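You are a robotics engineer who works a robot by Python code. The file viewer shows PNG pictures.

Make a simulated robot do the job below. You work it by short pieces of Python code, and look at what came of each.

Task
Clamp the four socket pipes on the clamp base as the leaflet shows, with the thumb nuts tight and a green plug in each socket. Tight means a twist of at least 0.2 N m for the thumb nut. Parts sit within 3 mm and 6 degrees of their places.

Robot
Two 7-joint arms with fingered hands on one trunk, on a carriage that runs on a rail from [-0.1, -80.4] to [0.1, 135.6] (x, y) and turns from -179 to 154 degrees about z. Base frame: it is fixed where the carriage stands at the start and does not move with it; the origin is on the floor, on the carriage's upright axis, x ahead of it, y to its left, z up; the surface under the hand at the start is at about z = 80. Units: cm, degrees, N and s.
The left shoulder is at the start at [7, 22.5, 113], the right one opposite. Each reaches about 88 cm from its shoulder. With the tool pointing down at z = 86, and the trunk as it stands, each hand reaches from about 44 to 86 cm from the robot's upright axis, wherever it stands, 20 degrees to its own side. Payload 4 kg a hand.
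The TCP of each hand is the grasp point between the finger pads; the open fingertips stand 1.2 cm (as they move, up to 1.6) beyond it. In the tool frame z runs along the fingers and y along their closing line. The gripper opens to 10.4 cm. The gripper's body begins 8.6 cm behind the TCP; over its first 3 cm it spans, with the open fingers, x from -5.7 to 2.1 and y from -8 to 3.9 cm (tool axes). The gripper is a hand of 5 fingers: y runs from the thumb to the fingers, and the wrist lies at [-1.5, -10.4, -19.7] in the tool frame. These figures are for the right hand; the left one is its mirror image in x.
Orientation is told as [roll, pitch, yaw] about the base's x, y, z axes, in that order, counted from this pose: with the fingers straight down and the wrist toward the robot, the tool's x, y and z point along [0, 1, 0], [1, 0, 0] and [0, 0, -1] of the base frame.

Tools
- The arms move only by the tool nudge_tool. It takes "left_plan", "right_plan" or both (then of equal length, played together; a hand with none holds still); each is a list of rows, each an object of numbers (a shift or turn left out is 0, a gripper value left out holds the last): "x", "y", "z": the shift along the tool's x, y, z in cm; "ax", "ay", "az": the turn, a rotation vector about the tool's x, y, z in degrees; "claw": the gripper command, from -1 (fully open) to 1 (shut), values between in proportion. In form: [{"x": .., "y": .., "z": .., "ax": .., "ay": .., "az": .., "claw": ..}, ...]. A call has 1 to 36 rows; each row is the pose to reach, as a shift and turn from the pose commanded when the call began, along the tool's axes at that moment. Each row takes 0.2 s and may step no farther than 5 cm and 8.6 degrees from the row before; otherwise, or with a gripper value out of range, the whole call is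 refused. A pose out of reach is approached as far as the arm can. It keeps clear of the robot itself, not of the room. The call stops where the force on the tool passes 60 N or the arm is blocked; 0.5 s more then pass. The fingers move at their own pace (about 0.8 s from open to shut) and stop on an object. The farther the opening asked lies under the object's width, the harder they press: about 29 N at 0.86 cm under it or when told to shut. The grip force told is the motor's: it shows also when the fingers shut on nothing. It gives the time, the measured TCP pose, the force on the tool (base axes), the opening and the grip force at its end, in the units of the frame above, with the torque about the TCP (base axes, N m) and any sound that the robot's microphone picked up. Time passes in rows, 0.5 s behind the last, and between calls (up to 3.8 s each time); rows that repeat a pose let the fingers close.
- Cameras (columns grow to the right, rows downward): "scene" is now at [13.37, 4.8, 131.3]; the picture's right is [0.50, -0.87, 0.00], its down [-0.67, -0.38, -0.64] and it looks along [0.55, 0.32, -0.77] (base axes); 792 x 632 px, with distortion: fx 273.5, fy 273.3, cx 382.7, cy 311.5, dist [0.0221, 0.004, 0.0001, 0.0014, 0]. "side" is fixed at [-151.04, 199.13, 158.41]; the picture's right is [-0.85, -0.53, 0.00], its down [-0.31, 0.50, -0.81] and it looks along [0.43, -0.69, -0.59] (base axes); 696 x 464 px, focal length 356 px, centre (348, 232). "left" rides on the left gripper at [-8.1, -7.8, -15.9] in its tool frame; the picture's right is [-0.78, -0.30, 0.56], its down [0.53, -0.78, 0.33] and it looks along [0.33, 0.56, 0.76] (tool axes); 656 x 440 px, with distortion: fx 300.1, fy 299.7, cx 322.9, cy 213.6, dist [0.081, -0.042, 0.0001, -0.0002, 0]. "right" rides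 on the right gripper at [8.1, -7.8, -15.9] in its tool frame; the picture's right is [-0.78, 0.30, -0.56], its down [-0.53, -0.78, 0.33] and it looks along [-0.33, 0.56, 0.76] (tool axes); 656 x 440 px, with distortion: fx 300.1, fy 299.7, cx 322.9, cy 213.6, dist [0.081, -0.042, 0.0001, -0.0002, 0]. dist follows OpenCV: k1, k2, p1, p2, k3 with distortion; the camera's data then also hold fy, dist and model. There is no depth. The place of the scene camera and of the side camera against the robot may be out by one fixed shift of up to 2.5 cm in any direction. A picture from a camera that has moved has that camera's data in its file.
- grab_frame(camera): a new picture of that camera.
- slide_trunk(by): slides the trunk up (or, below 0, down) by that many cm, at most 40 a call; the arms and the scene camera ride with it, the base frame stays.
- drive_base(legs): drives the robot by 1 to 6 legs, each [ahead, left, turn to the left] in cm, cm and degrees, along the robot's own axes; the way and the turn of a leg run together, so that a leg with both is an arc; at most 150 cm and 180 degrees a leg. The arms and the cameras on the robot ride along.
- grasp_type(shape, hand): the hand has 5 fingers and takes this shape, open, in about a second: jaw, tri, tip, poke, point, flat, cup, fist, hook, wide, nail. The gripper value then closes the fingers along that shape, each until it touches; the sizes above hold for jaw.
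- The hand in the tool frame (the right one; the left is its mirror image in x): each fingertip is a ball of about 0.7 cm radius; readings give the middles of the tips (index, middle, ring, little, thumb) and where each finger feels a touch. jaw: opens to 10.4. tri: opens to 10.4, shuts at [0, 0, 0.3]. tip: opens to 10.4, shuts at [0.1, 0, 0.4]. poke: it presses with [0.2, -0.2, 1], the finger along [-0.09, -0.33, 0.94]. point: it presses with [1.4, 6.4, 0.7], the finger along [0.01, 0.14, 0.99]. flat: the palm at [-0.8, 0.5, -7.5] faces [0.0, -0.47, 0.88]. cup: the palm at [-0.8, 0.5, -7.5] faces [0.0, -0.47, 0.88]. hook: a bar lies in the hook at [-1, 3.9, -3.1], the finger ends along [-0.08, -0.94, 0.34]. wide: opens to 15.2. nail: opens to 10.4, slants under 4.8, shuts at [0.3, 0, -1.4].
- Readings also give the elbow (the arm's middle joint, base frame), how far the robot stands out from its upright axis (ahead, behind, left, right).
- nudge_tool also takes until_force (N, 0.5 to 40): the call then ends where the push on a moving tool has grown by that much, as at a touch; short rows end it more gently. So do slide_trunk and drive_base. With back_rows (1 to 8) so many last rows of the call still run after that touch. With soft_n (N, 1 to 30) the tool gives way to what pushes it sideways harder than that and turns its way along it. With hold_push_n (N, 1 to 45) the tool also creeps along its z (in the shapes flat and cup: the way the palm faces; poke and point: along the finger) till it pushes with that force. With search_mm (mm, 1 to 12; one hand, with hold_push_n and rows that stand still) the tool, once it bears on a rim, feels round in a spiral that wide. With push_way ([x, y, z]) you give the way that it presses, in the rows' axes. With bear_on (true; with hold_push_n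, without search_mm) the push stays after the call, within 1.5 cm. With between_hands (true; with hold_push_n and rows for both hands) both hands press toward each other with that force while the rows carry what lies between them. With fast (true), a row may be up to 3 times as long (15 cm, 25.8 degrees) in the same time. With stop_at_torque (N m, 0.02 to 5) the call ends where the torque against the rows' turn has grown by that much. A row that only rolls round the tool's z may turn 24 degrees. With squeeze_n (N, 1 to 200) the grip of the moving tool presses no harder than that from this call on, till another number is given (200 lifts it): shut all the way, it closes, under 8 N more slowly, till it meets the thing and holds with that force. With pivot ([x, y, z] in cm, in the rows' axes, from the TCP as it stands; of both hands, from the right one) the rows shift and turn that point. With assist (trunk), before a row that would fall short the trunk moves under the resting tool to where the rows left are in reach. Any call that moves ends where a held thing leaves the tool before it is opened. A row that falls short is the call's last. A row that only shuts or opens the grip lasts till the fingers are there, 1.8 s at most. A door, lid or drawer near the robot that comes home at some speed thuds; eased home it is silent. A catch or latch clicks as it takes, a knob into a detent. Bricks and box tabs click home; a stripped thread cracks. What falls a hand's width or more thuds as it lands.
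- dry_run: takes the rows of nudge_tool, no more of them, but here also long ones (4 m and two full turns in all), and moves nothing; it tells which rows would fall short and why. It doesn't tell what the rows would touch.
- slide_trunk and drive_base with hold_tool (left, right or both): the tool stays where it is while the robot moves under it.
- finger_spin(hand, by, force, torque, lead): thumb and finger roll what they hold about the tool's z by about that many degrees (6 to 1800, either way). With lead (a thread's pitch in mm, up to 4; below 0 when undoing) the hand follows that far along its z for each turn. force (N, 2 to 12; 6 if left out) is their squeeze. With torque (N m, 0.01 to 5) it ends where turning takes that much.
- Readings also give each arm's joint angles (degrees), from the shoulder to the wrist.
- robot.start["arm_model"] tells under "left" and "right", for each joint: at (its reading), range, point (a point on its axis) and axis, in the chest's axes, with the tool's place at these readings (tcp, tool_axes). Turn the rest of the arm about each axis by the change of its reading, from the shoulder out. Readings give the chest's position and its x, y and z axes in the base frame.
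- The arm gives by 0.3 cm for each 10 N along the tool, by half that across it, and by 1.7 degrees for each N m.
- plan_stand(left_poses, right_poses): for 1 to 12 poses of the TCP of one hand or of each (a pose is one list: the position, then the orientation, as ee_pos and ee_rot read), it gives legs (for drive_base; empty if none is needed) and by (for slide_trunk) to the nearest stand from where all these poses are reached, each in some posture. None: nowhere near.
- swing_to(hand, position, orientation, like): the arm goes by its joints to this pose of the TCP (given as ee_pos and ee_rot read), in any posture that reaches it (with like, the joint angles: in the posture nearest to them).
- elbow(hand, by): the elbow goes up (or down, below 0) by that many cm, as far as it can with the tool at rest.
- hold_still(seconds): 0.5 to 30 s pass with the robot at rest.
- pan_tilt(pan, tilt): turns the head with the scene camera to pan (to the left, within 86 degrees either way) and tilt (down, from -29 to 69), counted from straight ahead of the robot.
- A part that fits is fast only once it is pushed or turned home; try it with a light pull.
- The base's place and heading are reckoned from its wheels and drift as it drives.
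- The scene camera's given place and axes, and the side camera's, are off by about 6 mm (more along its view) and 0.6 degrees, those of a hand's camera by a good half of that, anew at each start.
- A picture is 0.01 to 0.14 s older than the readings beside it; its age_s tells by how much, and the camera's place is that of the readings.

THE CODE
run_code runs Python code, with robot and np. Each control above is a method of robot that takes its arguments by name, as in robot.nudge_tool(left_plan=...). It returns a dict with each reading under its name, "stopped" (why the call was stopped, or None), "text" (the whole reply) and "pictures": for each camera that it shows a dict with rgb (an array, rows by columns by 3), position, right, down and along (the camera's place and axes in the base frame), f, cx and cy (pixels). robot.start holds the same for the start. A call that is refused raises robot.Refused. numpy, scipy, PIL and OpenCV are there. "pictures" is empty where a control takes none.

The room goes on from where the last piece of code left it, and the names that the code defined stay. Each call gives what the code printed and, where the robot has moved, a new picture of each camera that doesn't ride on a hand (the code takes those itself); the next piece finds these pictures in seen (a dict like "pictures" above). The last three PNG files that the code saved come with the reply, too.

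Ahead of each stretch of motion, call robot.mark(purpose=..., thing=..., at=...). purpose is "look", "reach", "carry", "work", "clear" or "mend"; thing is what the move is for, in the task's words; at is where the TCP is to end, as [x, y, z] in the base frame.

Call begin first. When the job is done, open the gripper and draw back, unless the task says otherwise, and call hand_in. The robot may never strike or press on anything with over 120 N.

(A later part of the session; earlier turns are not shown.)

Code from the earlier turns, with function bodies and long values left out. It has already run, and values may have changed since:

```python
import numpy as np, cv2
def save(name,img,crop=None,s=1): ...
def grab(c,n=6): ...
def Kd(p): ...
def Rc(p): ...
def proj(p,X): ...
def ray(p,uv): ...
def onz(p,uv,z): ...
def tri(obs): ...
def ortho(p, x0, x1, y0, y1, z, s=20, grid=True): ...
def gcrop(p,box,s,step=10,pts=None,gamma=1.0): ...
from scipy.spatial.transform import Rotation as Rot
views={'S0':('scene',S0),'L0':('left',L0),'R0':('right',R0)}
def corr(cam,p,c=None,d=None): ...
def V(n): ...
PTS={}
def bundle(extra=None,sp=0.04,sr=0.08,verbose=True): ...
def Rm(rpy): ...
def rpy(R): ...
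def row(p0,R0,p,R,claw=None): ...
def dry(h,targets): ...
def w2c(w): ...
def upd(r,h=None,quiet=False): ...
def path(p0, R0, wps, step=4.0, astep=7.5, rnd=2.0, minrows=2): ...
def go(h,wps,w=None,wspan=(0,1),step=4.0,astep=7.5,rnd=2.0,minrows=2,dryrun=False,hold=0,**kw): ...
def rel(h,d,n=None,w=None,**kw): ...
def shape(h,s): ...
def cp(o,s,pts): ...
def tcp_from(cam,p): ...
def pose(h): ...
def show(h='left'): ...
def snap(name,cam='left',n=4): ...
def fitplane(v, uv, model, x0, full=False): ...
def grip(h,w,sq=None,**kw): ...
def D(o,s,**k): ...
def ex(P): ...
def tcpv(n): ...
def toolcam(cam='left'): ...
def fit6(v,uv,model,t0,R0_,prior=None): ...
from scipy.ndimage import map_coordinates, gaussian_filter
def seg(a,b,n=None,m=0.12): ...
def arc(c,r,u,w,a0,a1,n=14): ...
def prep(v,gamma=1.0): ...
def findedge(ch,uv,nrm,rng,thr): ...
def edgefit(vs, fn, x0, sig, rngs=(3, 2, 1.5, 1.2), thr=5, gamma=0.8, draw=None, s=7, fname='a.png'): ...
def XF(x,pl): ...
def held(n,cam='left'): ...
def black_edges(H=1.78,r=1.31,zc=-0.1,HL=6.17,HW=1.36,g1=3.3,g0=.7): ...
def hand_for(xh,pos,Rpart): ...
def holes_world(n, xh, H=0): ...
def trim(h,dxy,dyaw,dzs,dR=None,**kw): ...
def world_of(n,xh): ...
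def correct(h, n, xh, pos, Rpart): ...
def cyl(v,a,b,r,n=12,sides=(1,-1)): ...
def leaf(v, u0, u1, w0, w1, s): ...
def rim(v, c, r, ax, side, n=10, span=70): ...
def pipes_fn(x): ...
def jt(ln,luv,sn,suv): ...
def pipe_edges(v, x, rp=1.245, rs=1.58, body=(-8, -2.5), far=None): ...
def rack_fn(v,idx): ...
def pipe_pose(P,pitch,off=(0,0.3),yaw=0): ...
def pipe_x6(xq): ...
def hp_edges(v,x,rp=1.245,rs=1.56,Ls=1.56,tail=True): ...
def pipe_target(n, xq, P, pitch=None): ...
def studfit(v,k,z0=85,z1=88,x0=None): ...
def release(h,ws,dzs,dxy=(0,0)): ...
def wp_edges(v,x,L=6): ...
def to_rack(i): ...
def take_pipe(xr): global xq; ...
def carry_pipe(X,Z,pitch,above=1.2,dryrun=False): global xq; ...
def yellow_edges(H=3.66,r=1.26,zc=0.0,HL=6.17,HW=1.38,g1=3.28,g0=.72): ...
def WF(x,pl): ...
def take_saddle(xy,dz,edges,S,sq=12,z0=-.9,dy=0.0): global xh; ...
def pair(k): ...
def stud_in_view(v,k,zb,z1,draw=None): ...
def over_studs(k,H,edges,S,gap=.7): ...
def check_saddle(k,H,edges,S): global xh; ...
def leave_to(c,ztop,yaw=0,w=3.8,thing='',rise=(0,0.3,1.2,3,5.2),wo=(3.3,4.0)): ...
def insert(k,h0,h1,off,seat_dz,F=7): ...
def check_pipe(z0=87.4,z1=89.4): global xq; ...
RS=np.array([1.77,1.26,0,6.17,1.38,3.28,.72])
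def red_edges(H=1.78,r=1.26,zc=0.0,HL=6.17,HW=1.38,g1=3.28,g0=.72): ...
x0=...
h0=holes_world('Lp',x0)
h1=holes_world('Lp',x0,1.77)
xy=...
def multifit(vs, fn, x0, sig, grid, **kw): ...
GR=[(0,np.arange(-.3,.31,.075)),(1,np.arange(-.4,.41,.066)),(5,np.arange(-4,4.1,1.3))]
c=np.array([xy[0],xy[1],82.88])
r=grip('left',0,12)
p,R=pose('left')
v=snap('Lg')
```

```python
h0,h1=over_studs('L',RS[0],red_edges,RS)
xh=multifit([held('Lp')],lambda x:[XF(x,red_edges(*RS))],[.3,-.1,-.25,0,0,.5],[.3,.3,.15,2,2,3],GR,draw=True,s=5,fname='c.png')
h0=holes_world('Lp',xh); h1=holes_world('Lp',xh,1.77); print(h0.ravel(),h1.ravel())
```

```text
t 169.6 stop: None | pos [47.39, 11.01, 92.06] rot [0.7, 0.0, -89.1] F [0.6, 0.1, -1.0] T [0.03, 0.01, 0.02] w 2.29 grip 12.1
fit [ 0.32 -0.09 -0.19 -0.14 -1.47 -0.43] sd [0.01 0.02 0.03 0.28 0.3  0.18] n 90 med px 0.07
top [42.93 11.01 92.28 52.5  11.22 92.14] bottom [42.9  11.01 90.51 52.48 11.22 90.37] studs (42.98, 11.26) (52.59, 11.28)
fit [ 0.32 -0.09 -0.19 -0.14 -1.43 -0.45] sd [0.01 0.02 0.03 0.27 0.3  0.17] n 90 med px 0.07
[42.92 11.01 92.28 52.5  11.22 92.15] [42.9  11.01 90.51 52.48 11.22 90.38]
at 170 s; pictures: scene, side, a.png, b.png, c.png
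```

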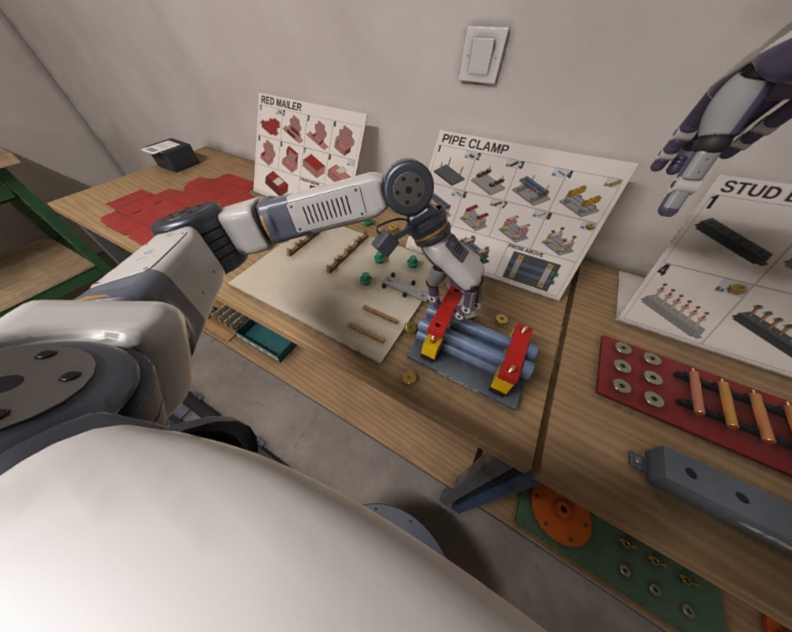

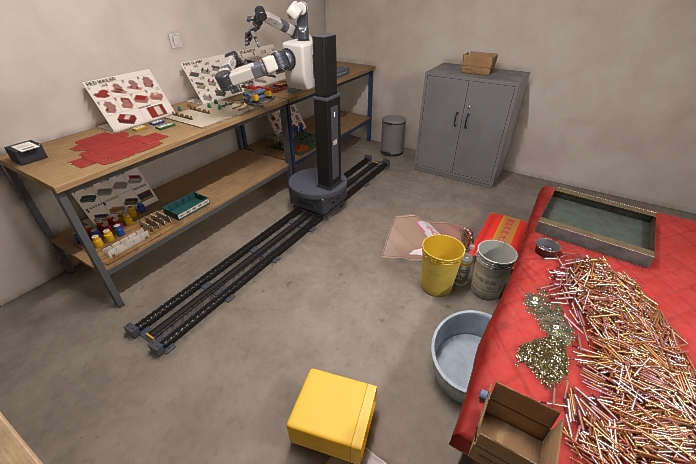

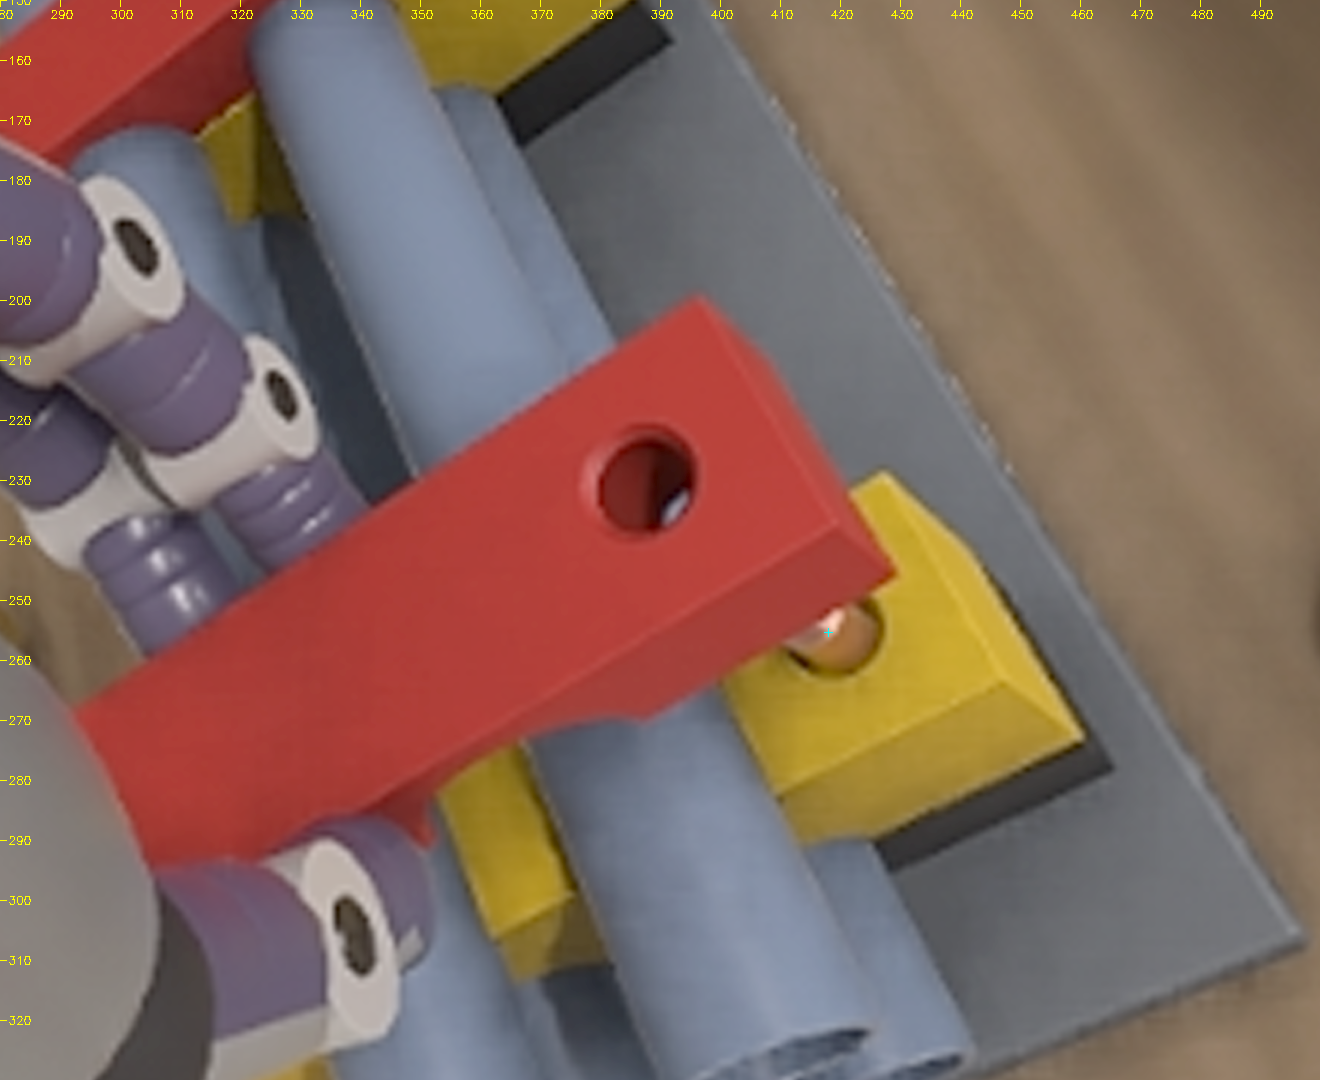

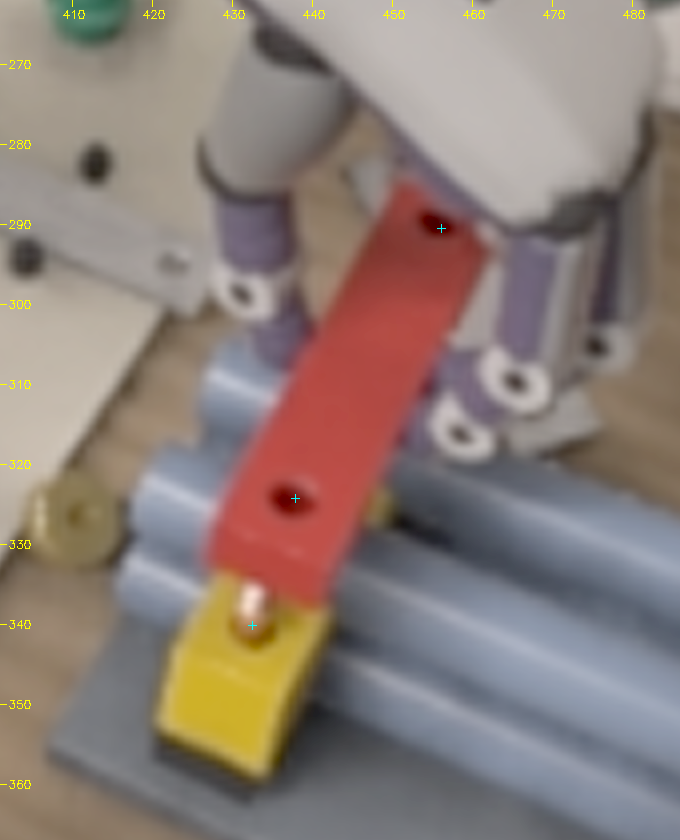

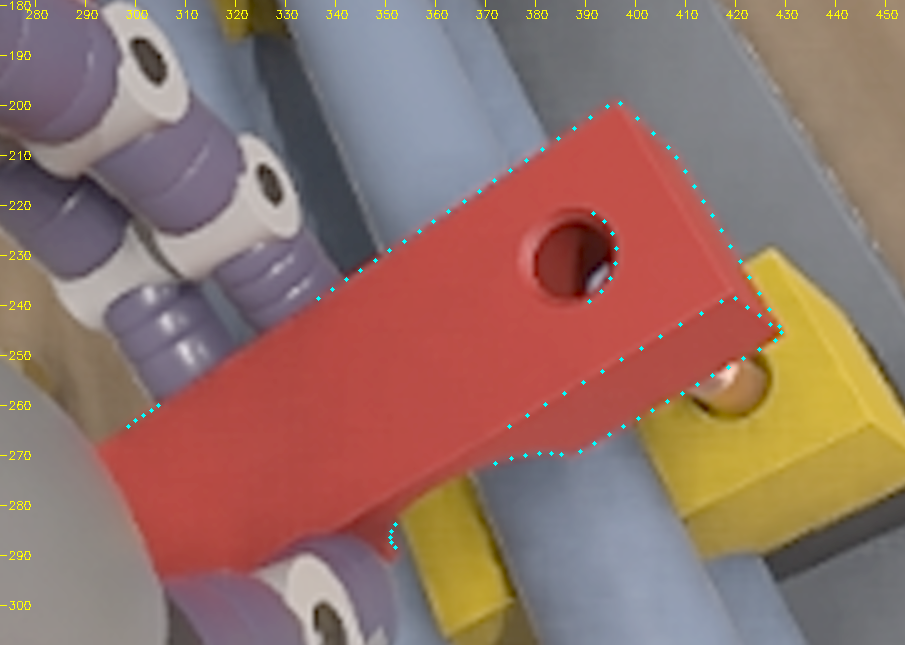

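```python
h0[1,1]+=.05; h1[1,1]+=.05
r=insert('L',h0,h1,(-0.04,0.0),87.65-h1[:,2].mean(),F=6)
```

```text
off [-0.04  0.  ] dxy [0.05 0.13] dyaw -1.4404634222043233 gap 0.5324524335229768
t 171.5 stop: None | pos [47.54, 11.09, 89.06] rot [0.8, 0.0, -90.5] F [-0.7, -0.2, 0.3] T [0.0, -0.02, 0.0] w 2.27 grip 11.9
[[-0.76, 1.23, 0.42], [0.92, 1.3, 0.38], None, None, [0.06, -1.51, 0.29]]
at 172 s; pictures: scene, side, a.png, b.png
```

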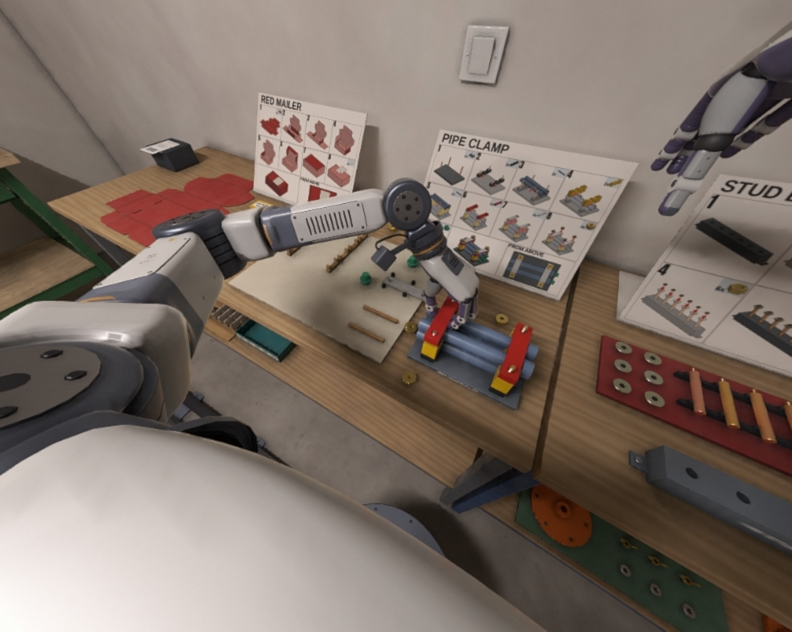

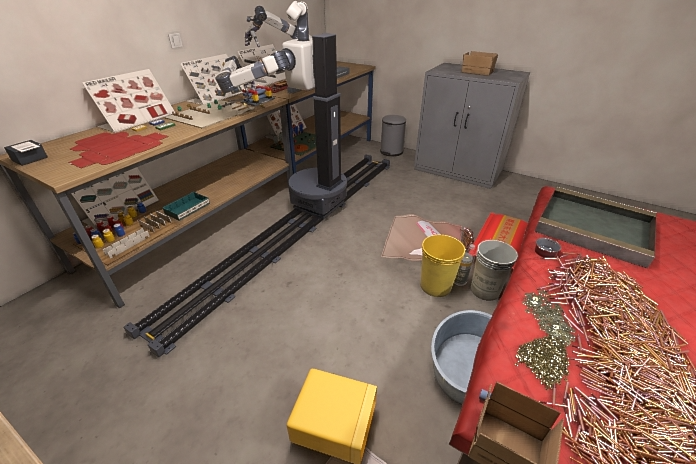

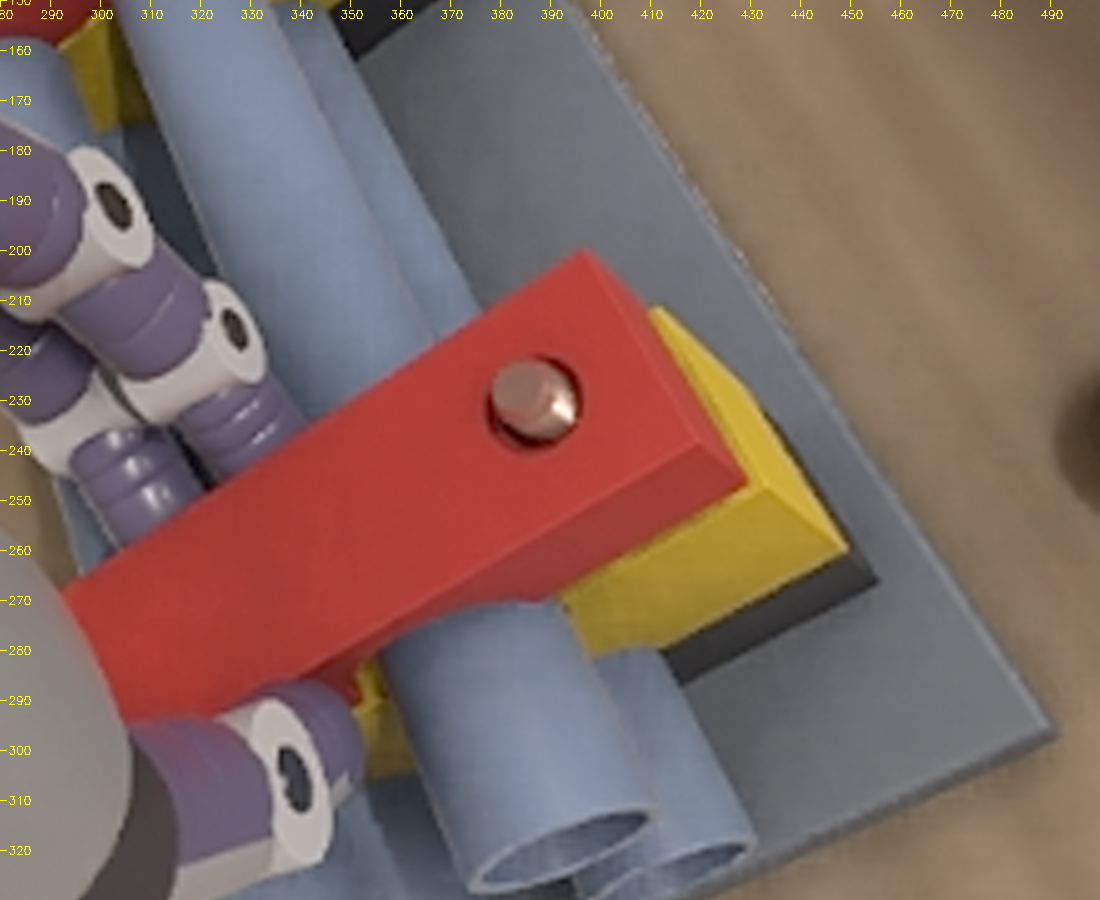

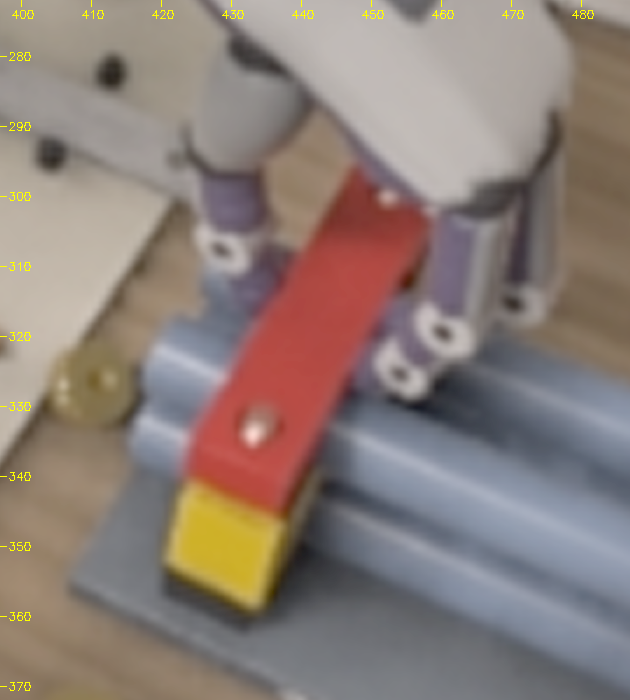

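```python
robot.mark(purpose='clear',thing='red saddle',at=[47.5,11.1,92.5])
r=release('left',[3.3,4.0],[0.2,0.5,1.5,3.4])
v=snap('L33')
xs=edgefit([v],lambda x:[WF(x,red_edges(*RS))],[47.78,11.27,88.8,.1],[.3,.3,.3,2],rngs=(4,3,2,1.5))
save('a.png',gcrop(v,(260,80,560,380),4,gamma=0.7))
ims=[ortho(V(n),52,70,4,34,81.6,25,grid=2) for n in ['L0','L6','S0']]
save('b.png',np.vstack(ims))
print([ (n,proj(V(n),[57.8,24.3,82])[0].round(0)) for n in views if views[n][0]=='left'])
```

```text
t 172.8 stop: None | pos [47.47, 11.2, 92.6] rot [0.9, 0.0, -90.5] F [-0.3, 0.5, -0.2] T [0.01, 0.01, -0.01] w 3.94 grip 0.1
fit [47.67 11.25 88.85 -0.24] sd [0.01 0.02 0.05 0.11] n 87 med px 0.10
[('L0', array([514., 216.])), ('L1', array([437., -55.])), ('L2', array([ 428., -188.])), ('L3', array([ 440., -152.])), ('L4', array([ 440., -198.])), ('L5', array([ 440., -198.])), ('L6', array([347., 380.])), ('L7', array([353., 472.])), ('L8', array([  262., -1530.])), ('L9', array([359., 484.])), ('L10', array([205., 111.])), ('L11', array([181.,  87.])), ('L12', array([347., 518.])), ('L13', array([331., 517.])), ('L14', array([279., 550.])), ('L15', array([343., 516.])), ('L16', array([725.,  18.])), ('L17', array([710.,  -1.])), ('L18', array([230., 275.])), ('L19', array([165., 267.])), ('L20', array([162., 265.])), ('L21', array([211., 275.])), ('Lr1', array([601., 135.])), ('Lg', array([187., 208.])), ('Lc', array([213., 289.])), ('Lp', array([346., 520.])), ('L22', array([150., 291.])), ('L23', array([201., 287.])), ('L24', array([218., 184.])), ('Lq', array([330., 537.])), ('Lrel', array([365., 403.])), ('La', array([211., 214.])), ('L25', array([337., 525.])), ('Lr2', array([-1791.,   479.])), ('L26', array([-9696.,  2621.])), ('L27', array([-1791.,   479.])), ('L28', array([229., 278.])),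 ('Lr3', array([-70987.,   -384.])), ('L29', array([-70987.,   -384.])), ('L30', array([-1481384.,   147557.])), ('L31', array([216., 283.])), ('L32', array([365., 403.])), ('L33', array([355., 517.]))]
at 173 s; pictures: scene, side, a.png, b.png
```

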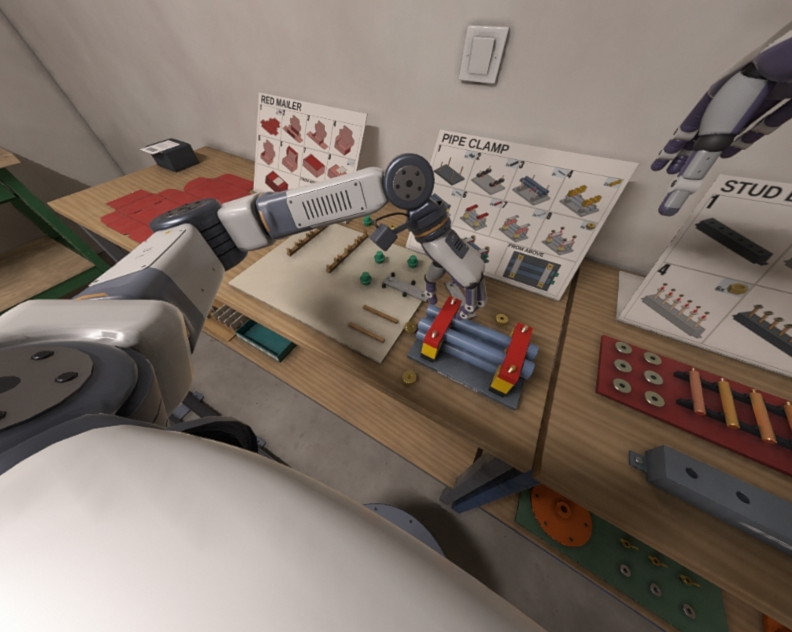

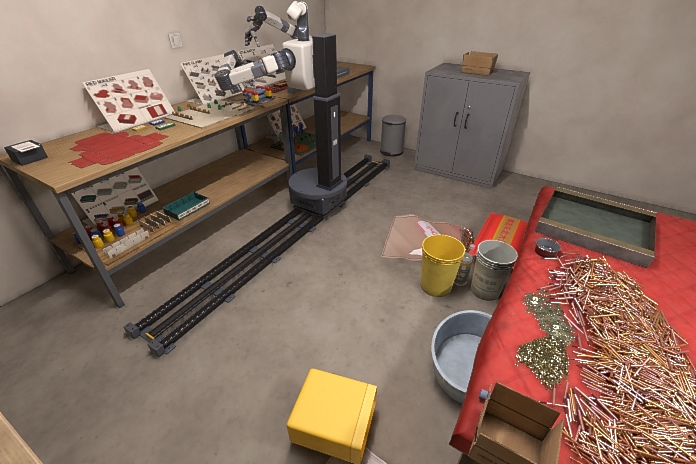

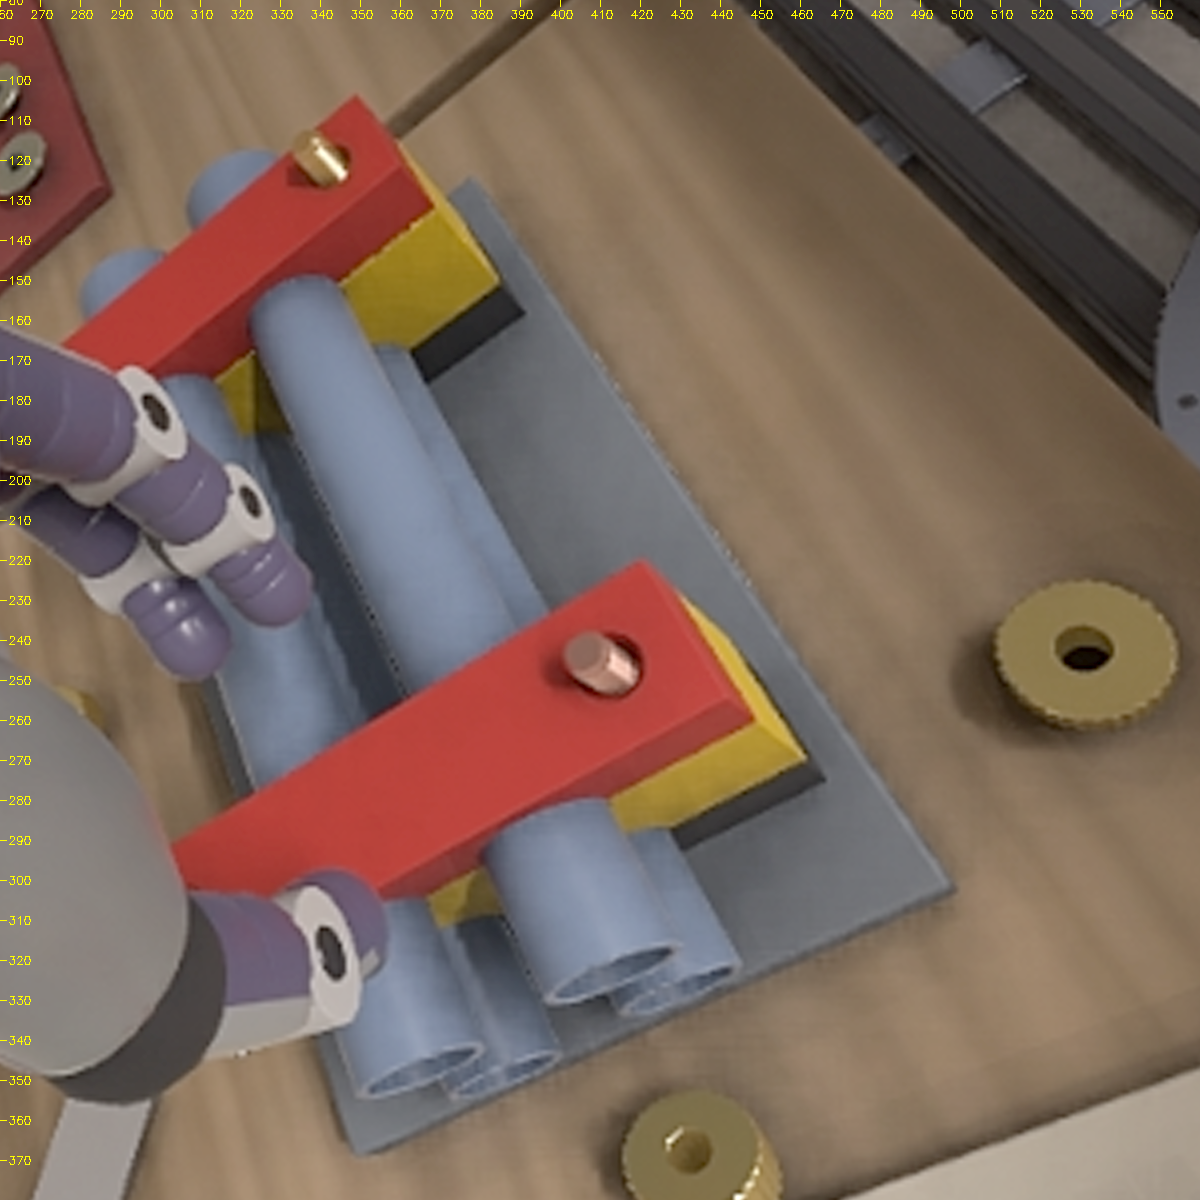

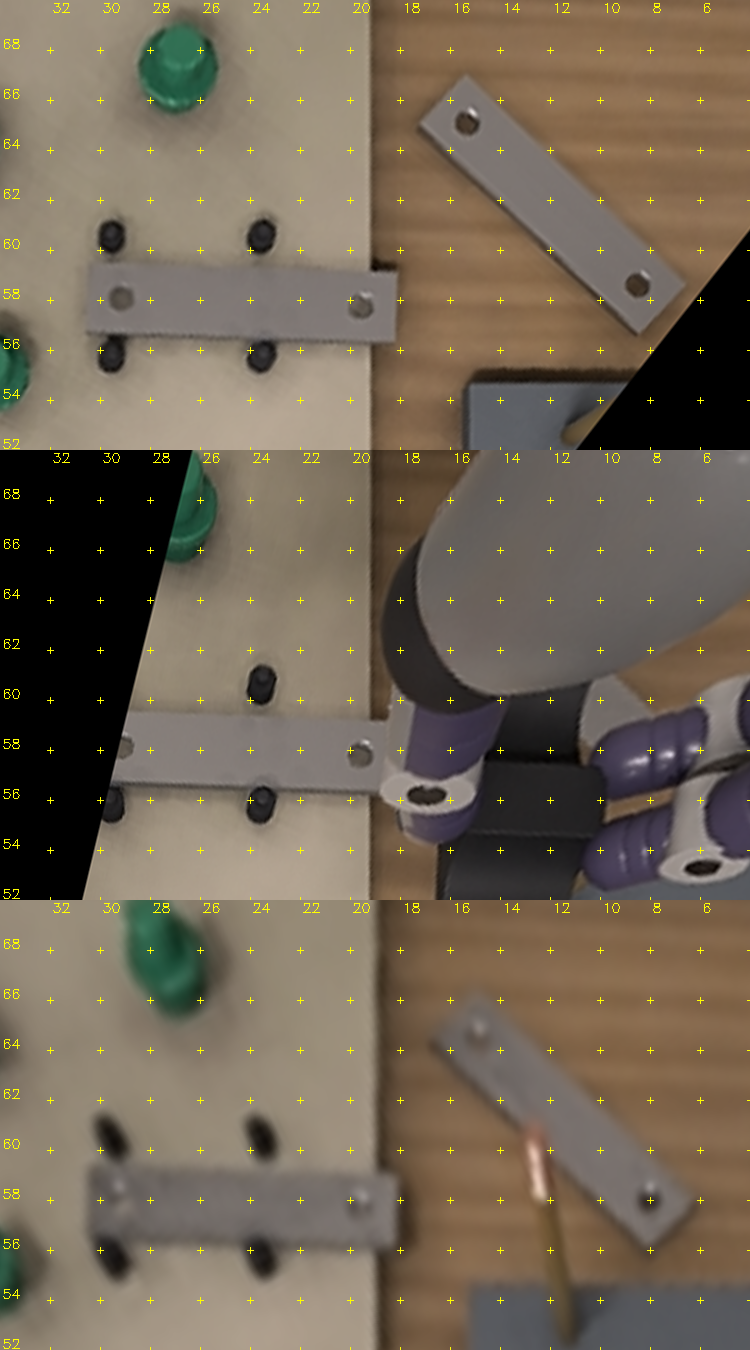

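```python
c=(PTS['sB1']+PTS['sB2'])/2; d=PTS['sB1']-PTS['sB2']; yaw=np.degrees(np.arctan2(d[1],d[0])); print(c,yaw)
robot.mark(purpose='reach',thing='steel strap',at=[c[0],c[1],82.4])
shape('left','nail')
p,R=pose('left')
r=go('left',[(p+[2,0,2],R),[c[0],c[1],93,0,0,-90+yaw],[c[0],c[1],86,0,0,-90+yaw]],w=3.9,wspan=(0,.6),step=3,rnd=2,hold=1)
print(r['left_fingertips'],r['left_joint angles']); v=snap('L34',n=6); show()
save('a.png',gcrop(v,(220,110,560,400),4.4,gamma=0.8))
s=snap('S34','scene',8); save('b.png',gcrop(s,(420,240,520,330),10,gamma=0.7))
```

```text
[62.17 11.57 80.84] 46.13223564976157
t 173.7 stop: None | pos [47.48, 11.19, 92.57] rot [0.8, 0.0, -90.5] F [-0.1, 0.3, 0.4] T [0.01, -0.01, -0.02] w 10.34 grip 0.0
[[-0.13, 5.97, 0.15], [0.9, -0.37, -4.57], [2.46, -0.71, -5.5], [3.62, -0.79, -6.22], [-0.11, -5.94, 0.18]]
t 176.4 stop: None | pos [62.19, 11.47, 86.11] rot [-0.1, -0.1, -43.9] F [0.0, -0.3, -0.4] T [-0.02, -0.03, -0.02] w 3.91 grip 0.0
[[-0.2, 2.71, -1.42], [0.82, -0.32, -4.65], [2.46, -0.71, -5.5], [3.62, -0.79, -6.22], [-0.08, -2.73, -1.49]] [67.2, 38.4, -69.8, 90.2, 69.7, -58.4, 4.5]
settled [62.25 11.48 86.16] [ -0.11  -0.03 -43.84]
at 176 s; pictures: scene, side, a.png, b.png
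```

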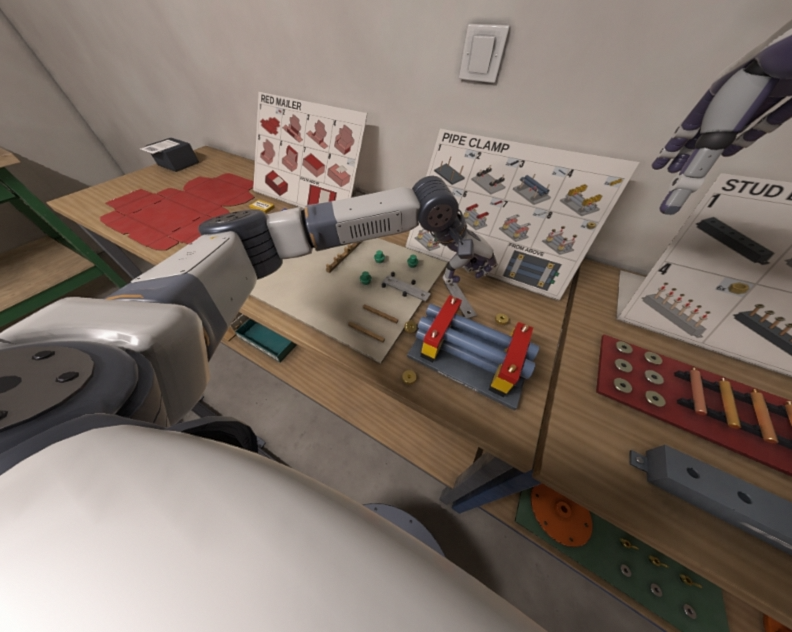

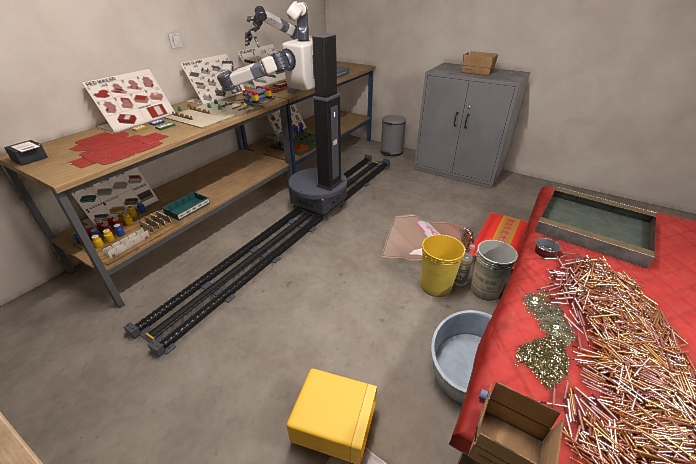

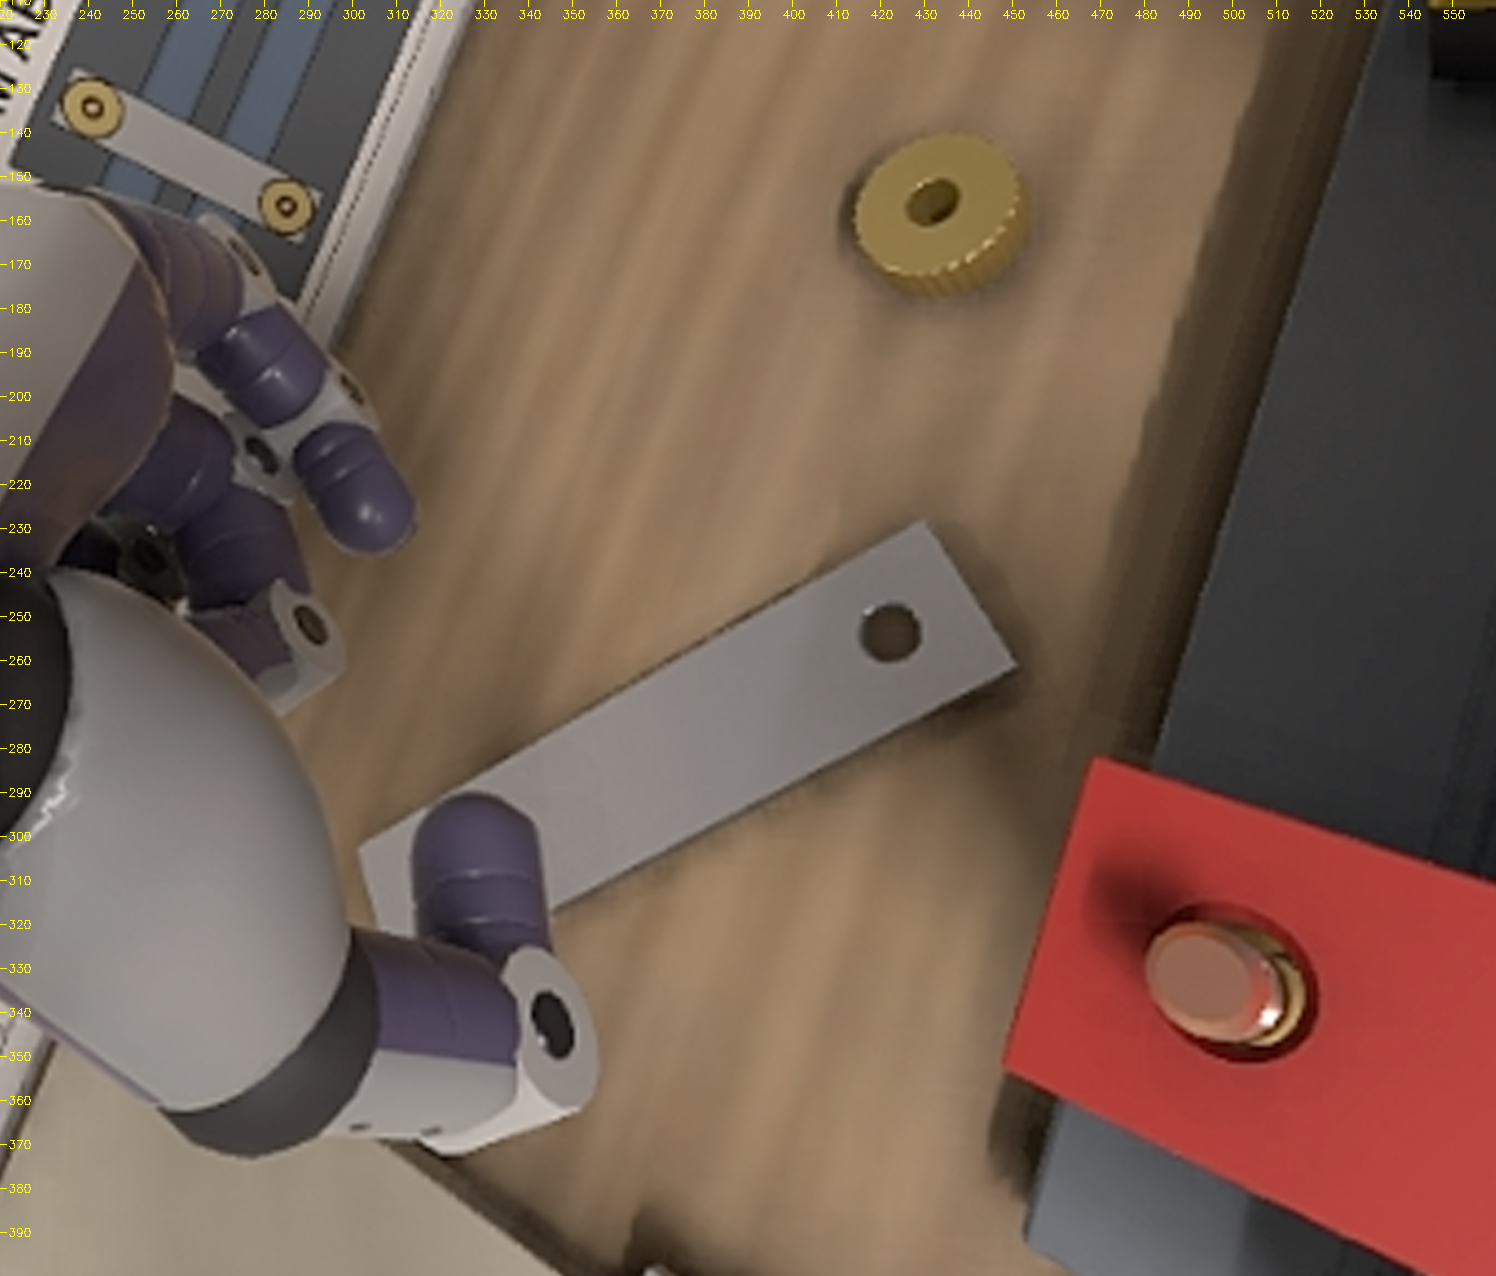

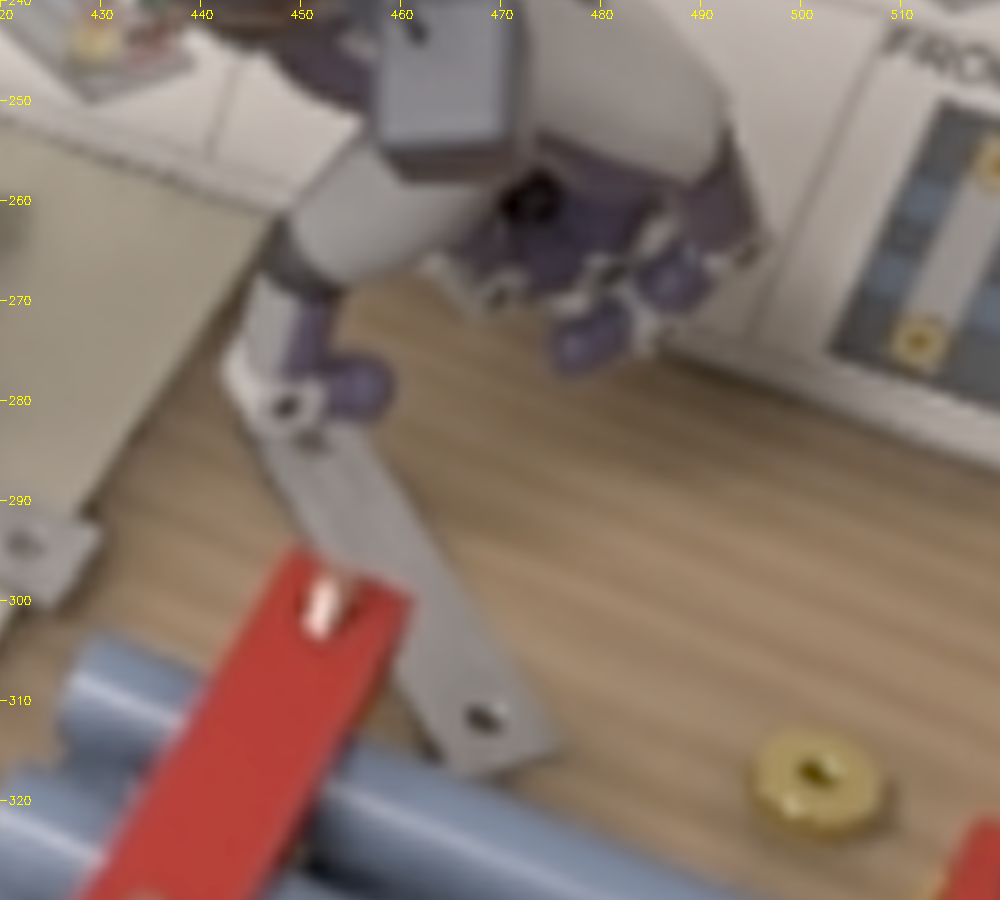

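```python
v=V('L34')
save('a.png', v['rgb'])
```

```text
at 176 s; pictures: a.png
```

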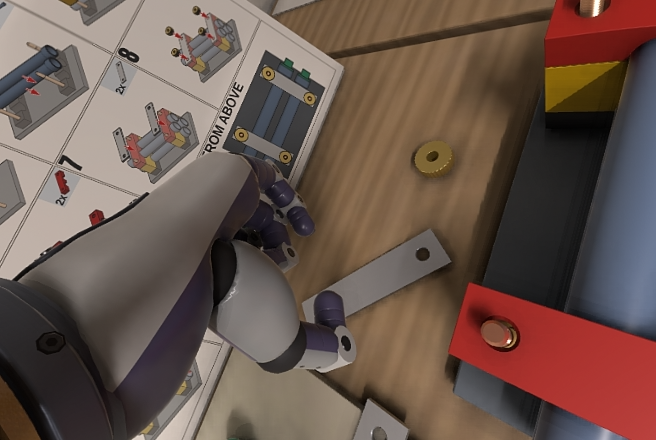

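```python
v=snap('L35',n=6)
def strapB(HL=6.15,HW=1.375,r=.5):
    return [seg((-HL,-HW,0),(-HL,HW,0),10),seg((-HL,HW,0),(0.0,HW,0),16),seg((-HL,-HW,0),(-0.5,-HW,0),16),arc((-4.79,0,0),r,(1,0,0),(0,1,0),0,340,16),seg((1.2,-HW,0),(2.2,-HW,0),4)]
def WY(x,pl):
    R=Rot.from_euler('z',x[3],degrees=True).as_matrix(); return [q@R.T+x[:3] for q in pl]
x=multifit([v],lambda x:[WY(x,strapB()[:4])],[62.17,11.57,80.85,46.1],[.5,.5,.15,2],[(0,np.arange(-.4,.41,.1)),(1,np.arange(-.4,.41,.1))],draw=(280,200,470,380),s=6)
save('b.png',gcrop(v,(90,0,350,190),5,gamma=.8))
show()
```

```text
fit [62.12 11.67 80.9  46.41] sd [0.02 0.01 0.06 0.13] n 58 med px 0.05
settled [62.25 11.48 86.16] [ -0.11  -0.03 -43.84]
at 176 s; pictures: a.png, b.png
```

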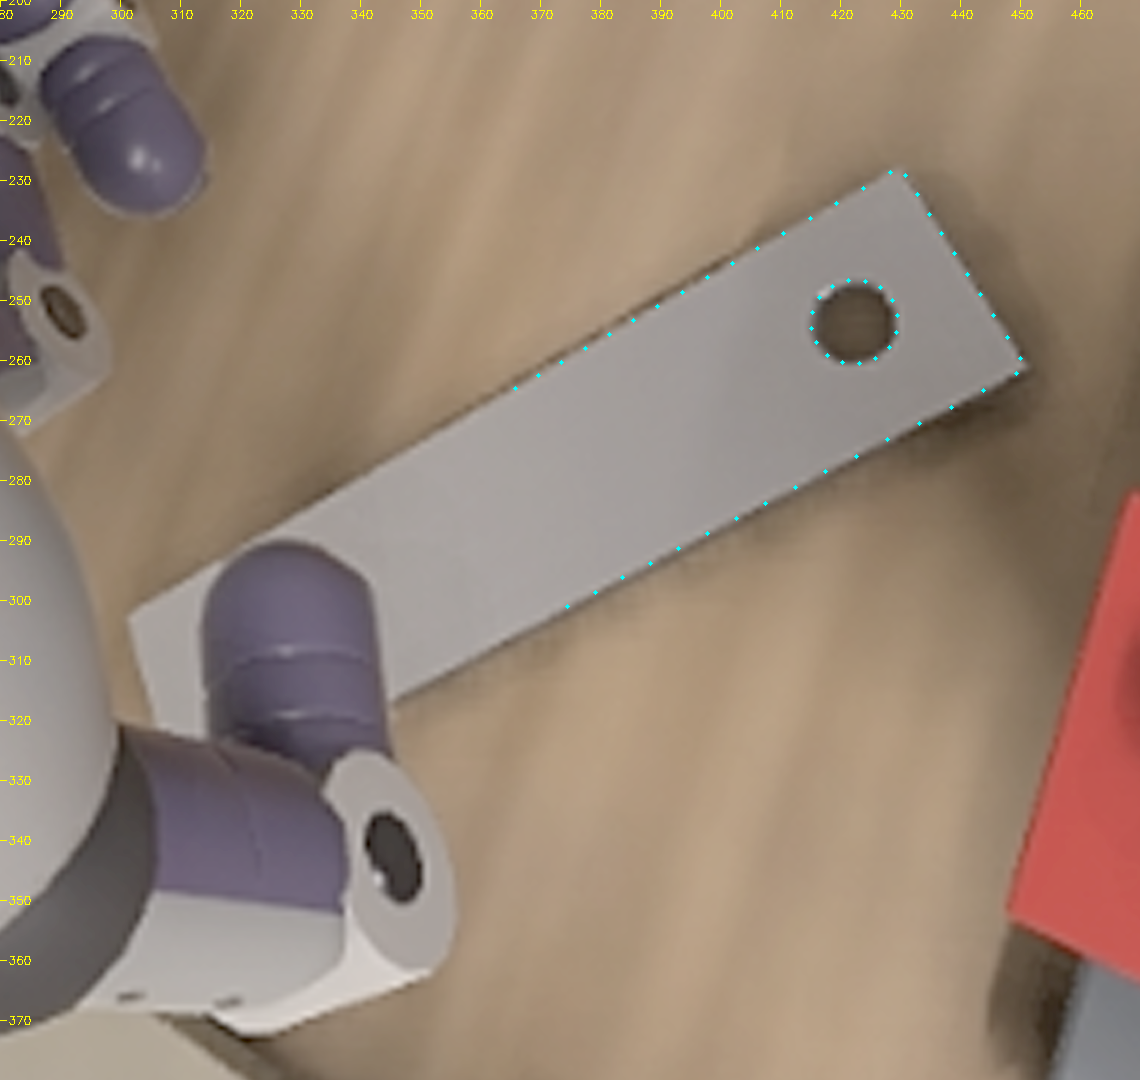

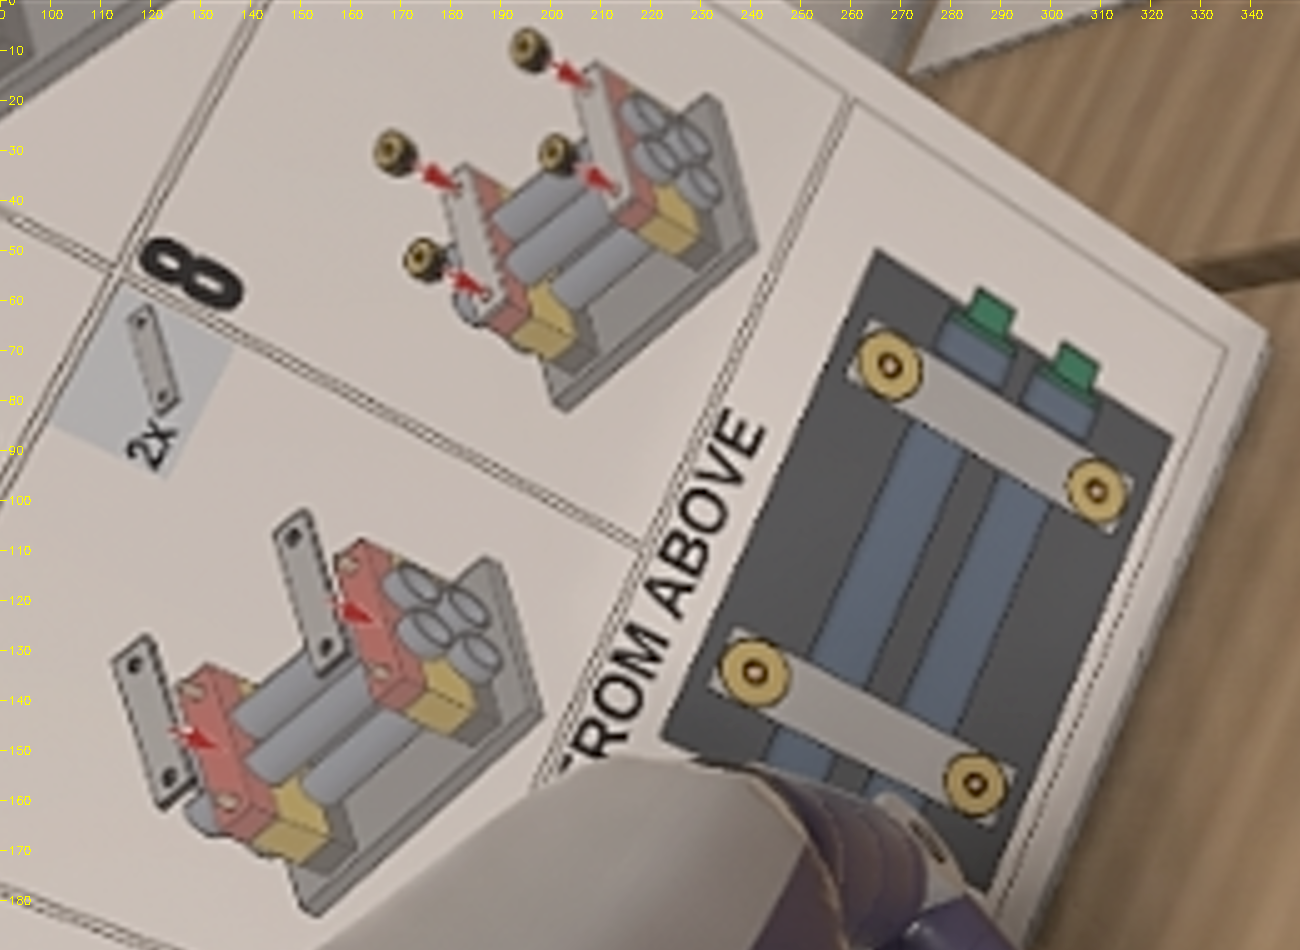

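```python
robot.mark(purpose='reach',thing='steel strap',at=[62.26,11.8,79.8])
p,R=pose('left')
r=trim('left',[62.26-p[0],11.8-p[1]],0.25,[z-p[2] for z in [85.2,84.0,82.8,81.8,81.1,80.6,80.25]],until_force=4)
print(r['left_fingertips'],r.get('left_touch'))
v=snap('L36',n=6); show()
x=edgefit([v],lambda x:[WY(x,strapB()[:4])],[62.12,11.67,80.9,46.4],[.5,.5,.15,2],rngs=(5,3,2,1.5),draw=(250,130,500,340),s=5)
s=snap('S36','scene',6); u=proj(s,[62,11.7,81])[0].astype(int); save('b.png',gcrop(s,(u[0]-60,u[1]-60,u[0]+60,u[1]+50),7,gamma=0.6))
```

```text
t 179.3 stop: None | pos [62.36, 11.78, 79.89] rot [-0.1, -0.1, -43.9] F [-0.3, -0.5, 0.1] T [-0.03, 0.02, 0.02] w 3.91 grip 0.2
[[-0.2, 2.71, -1.42], [0.82, -0.32, -4.65], [2.46, -0.71, -5.5], [3.62, -0.79, -6.22], [-0.08, -2.73, -1.49]] None
settled [62.34 11.71 80.05] [ -0.06   0.   -44.  ]
fit [62.07 11.58 80.86 46.3 ] sd [0.02 0.01 0.04 0.11] n 58 med px 0.06
at 179 s; pictures: scene, side, a.png, b.png
```

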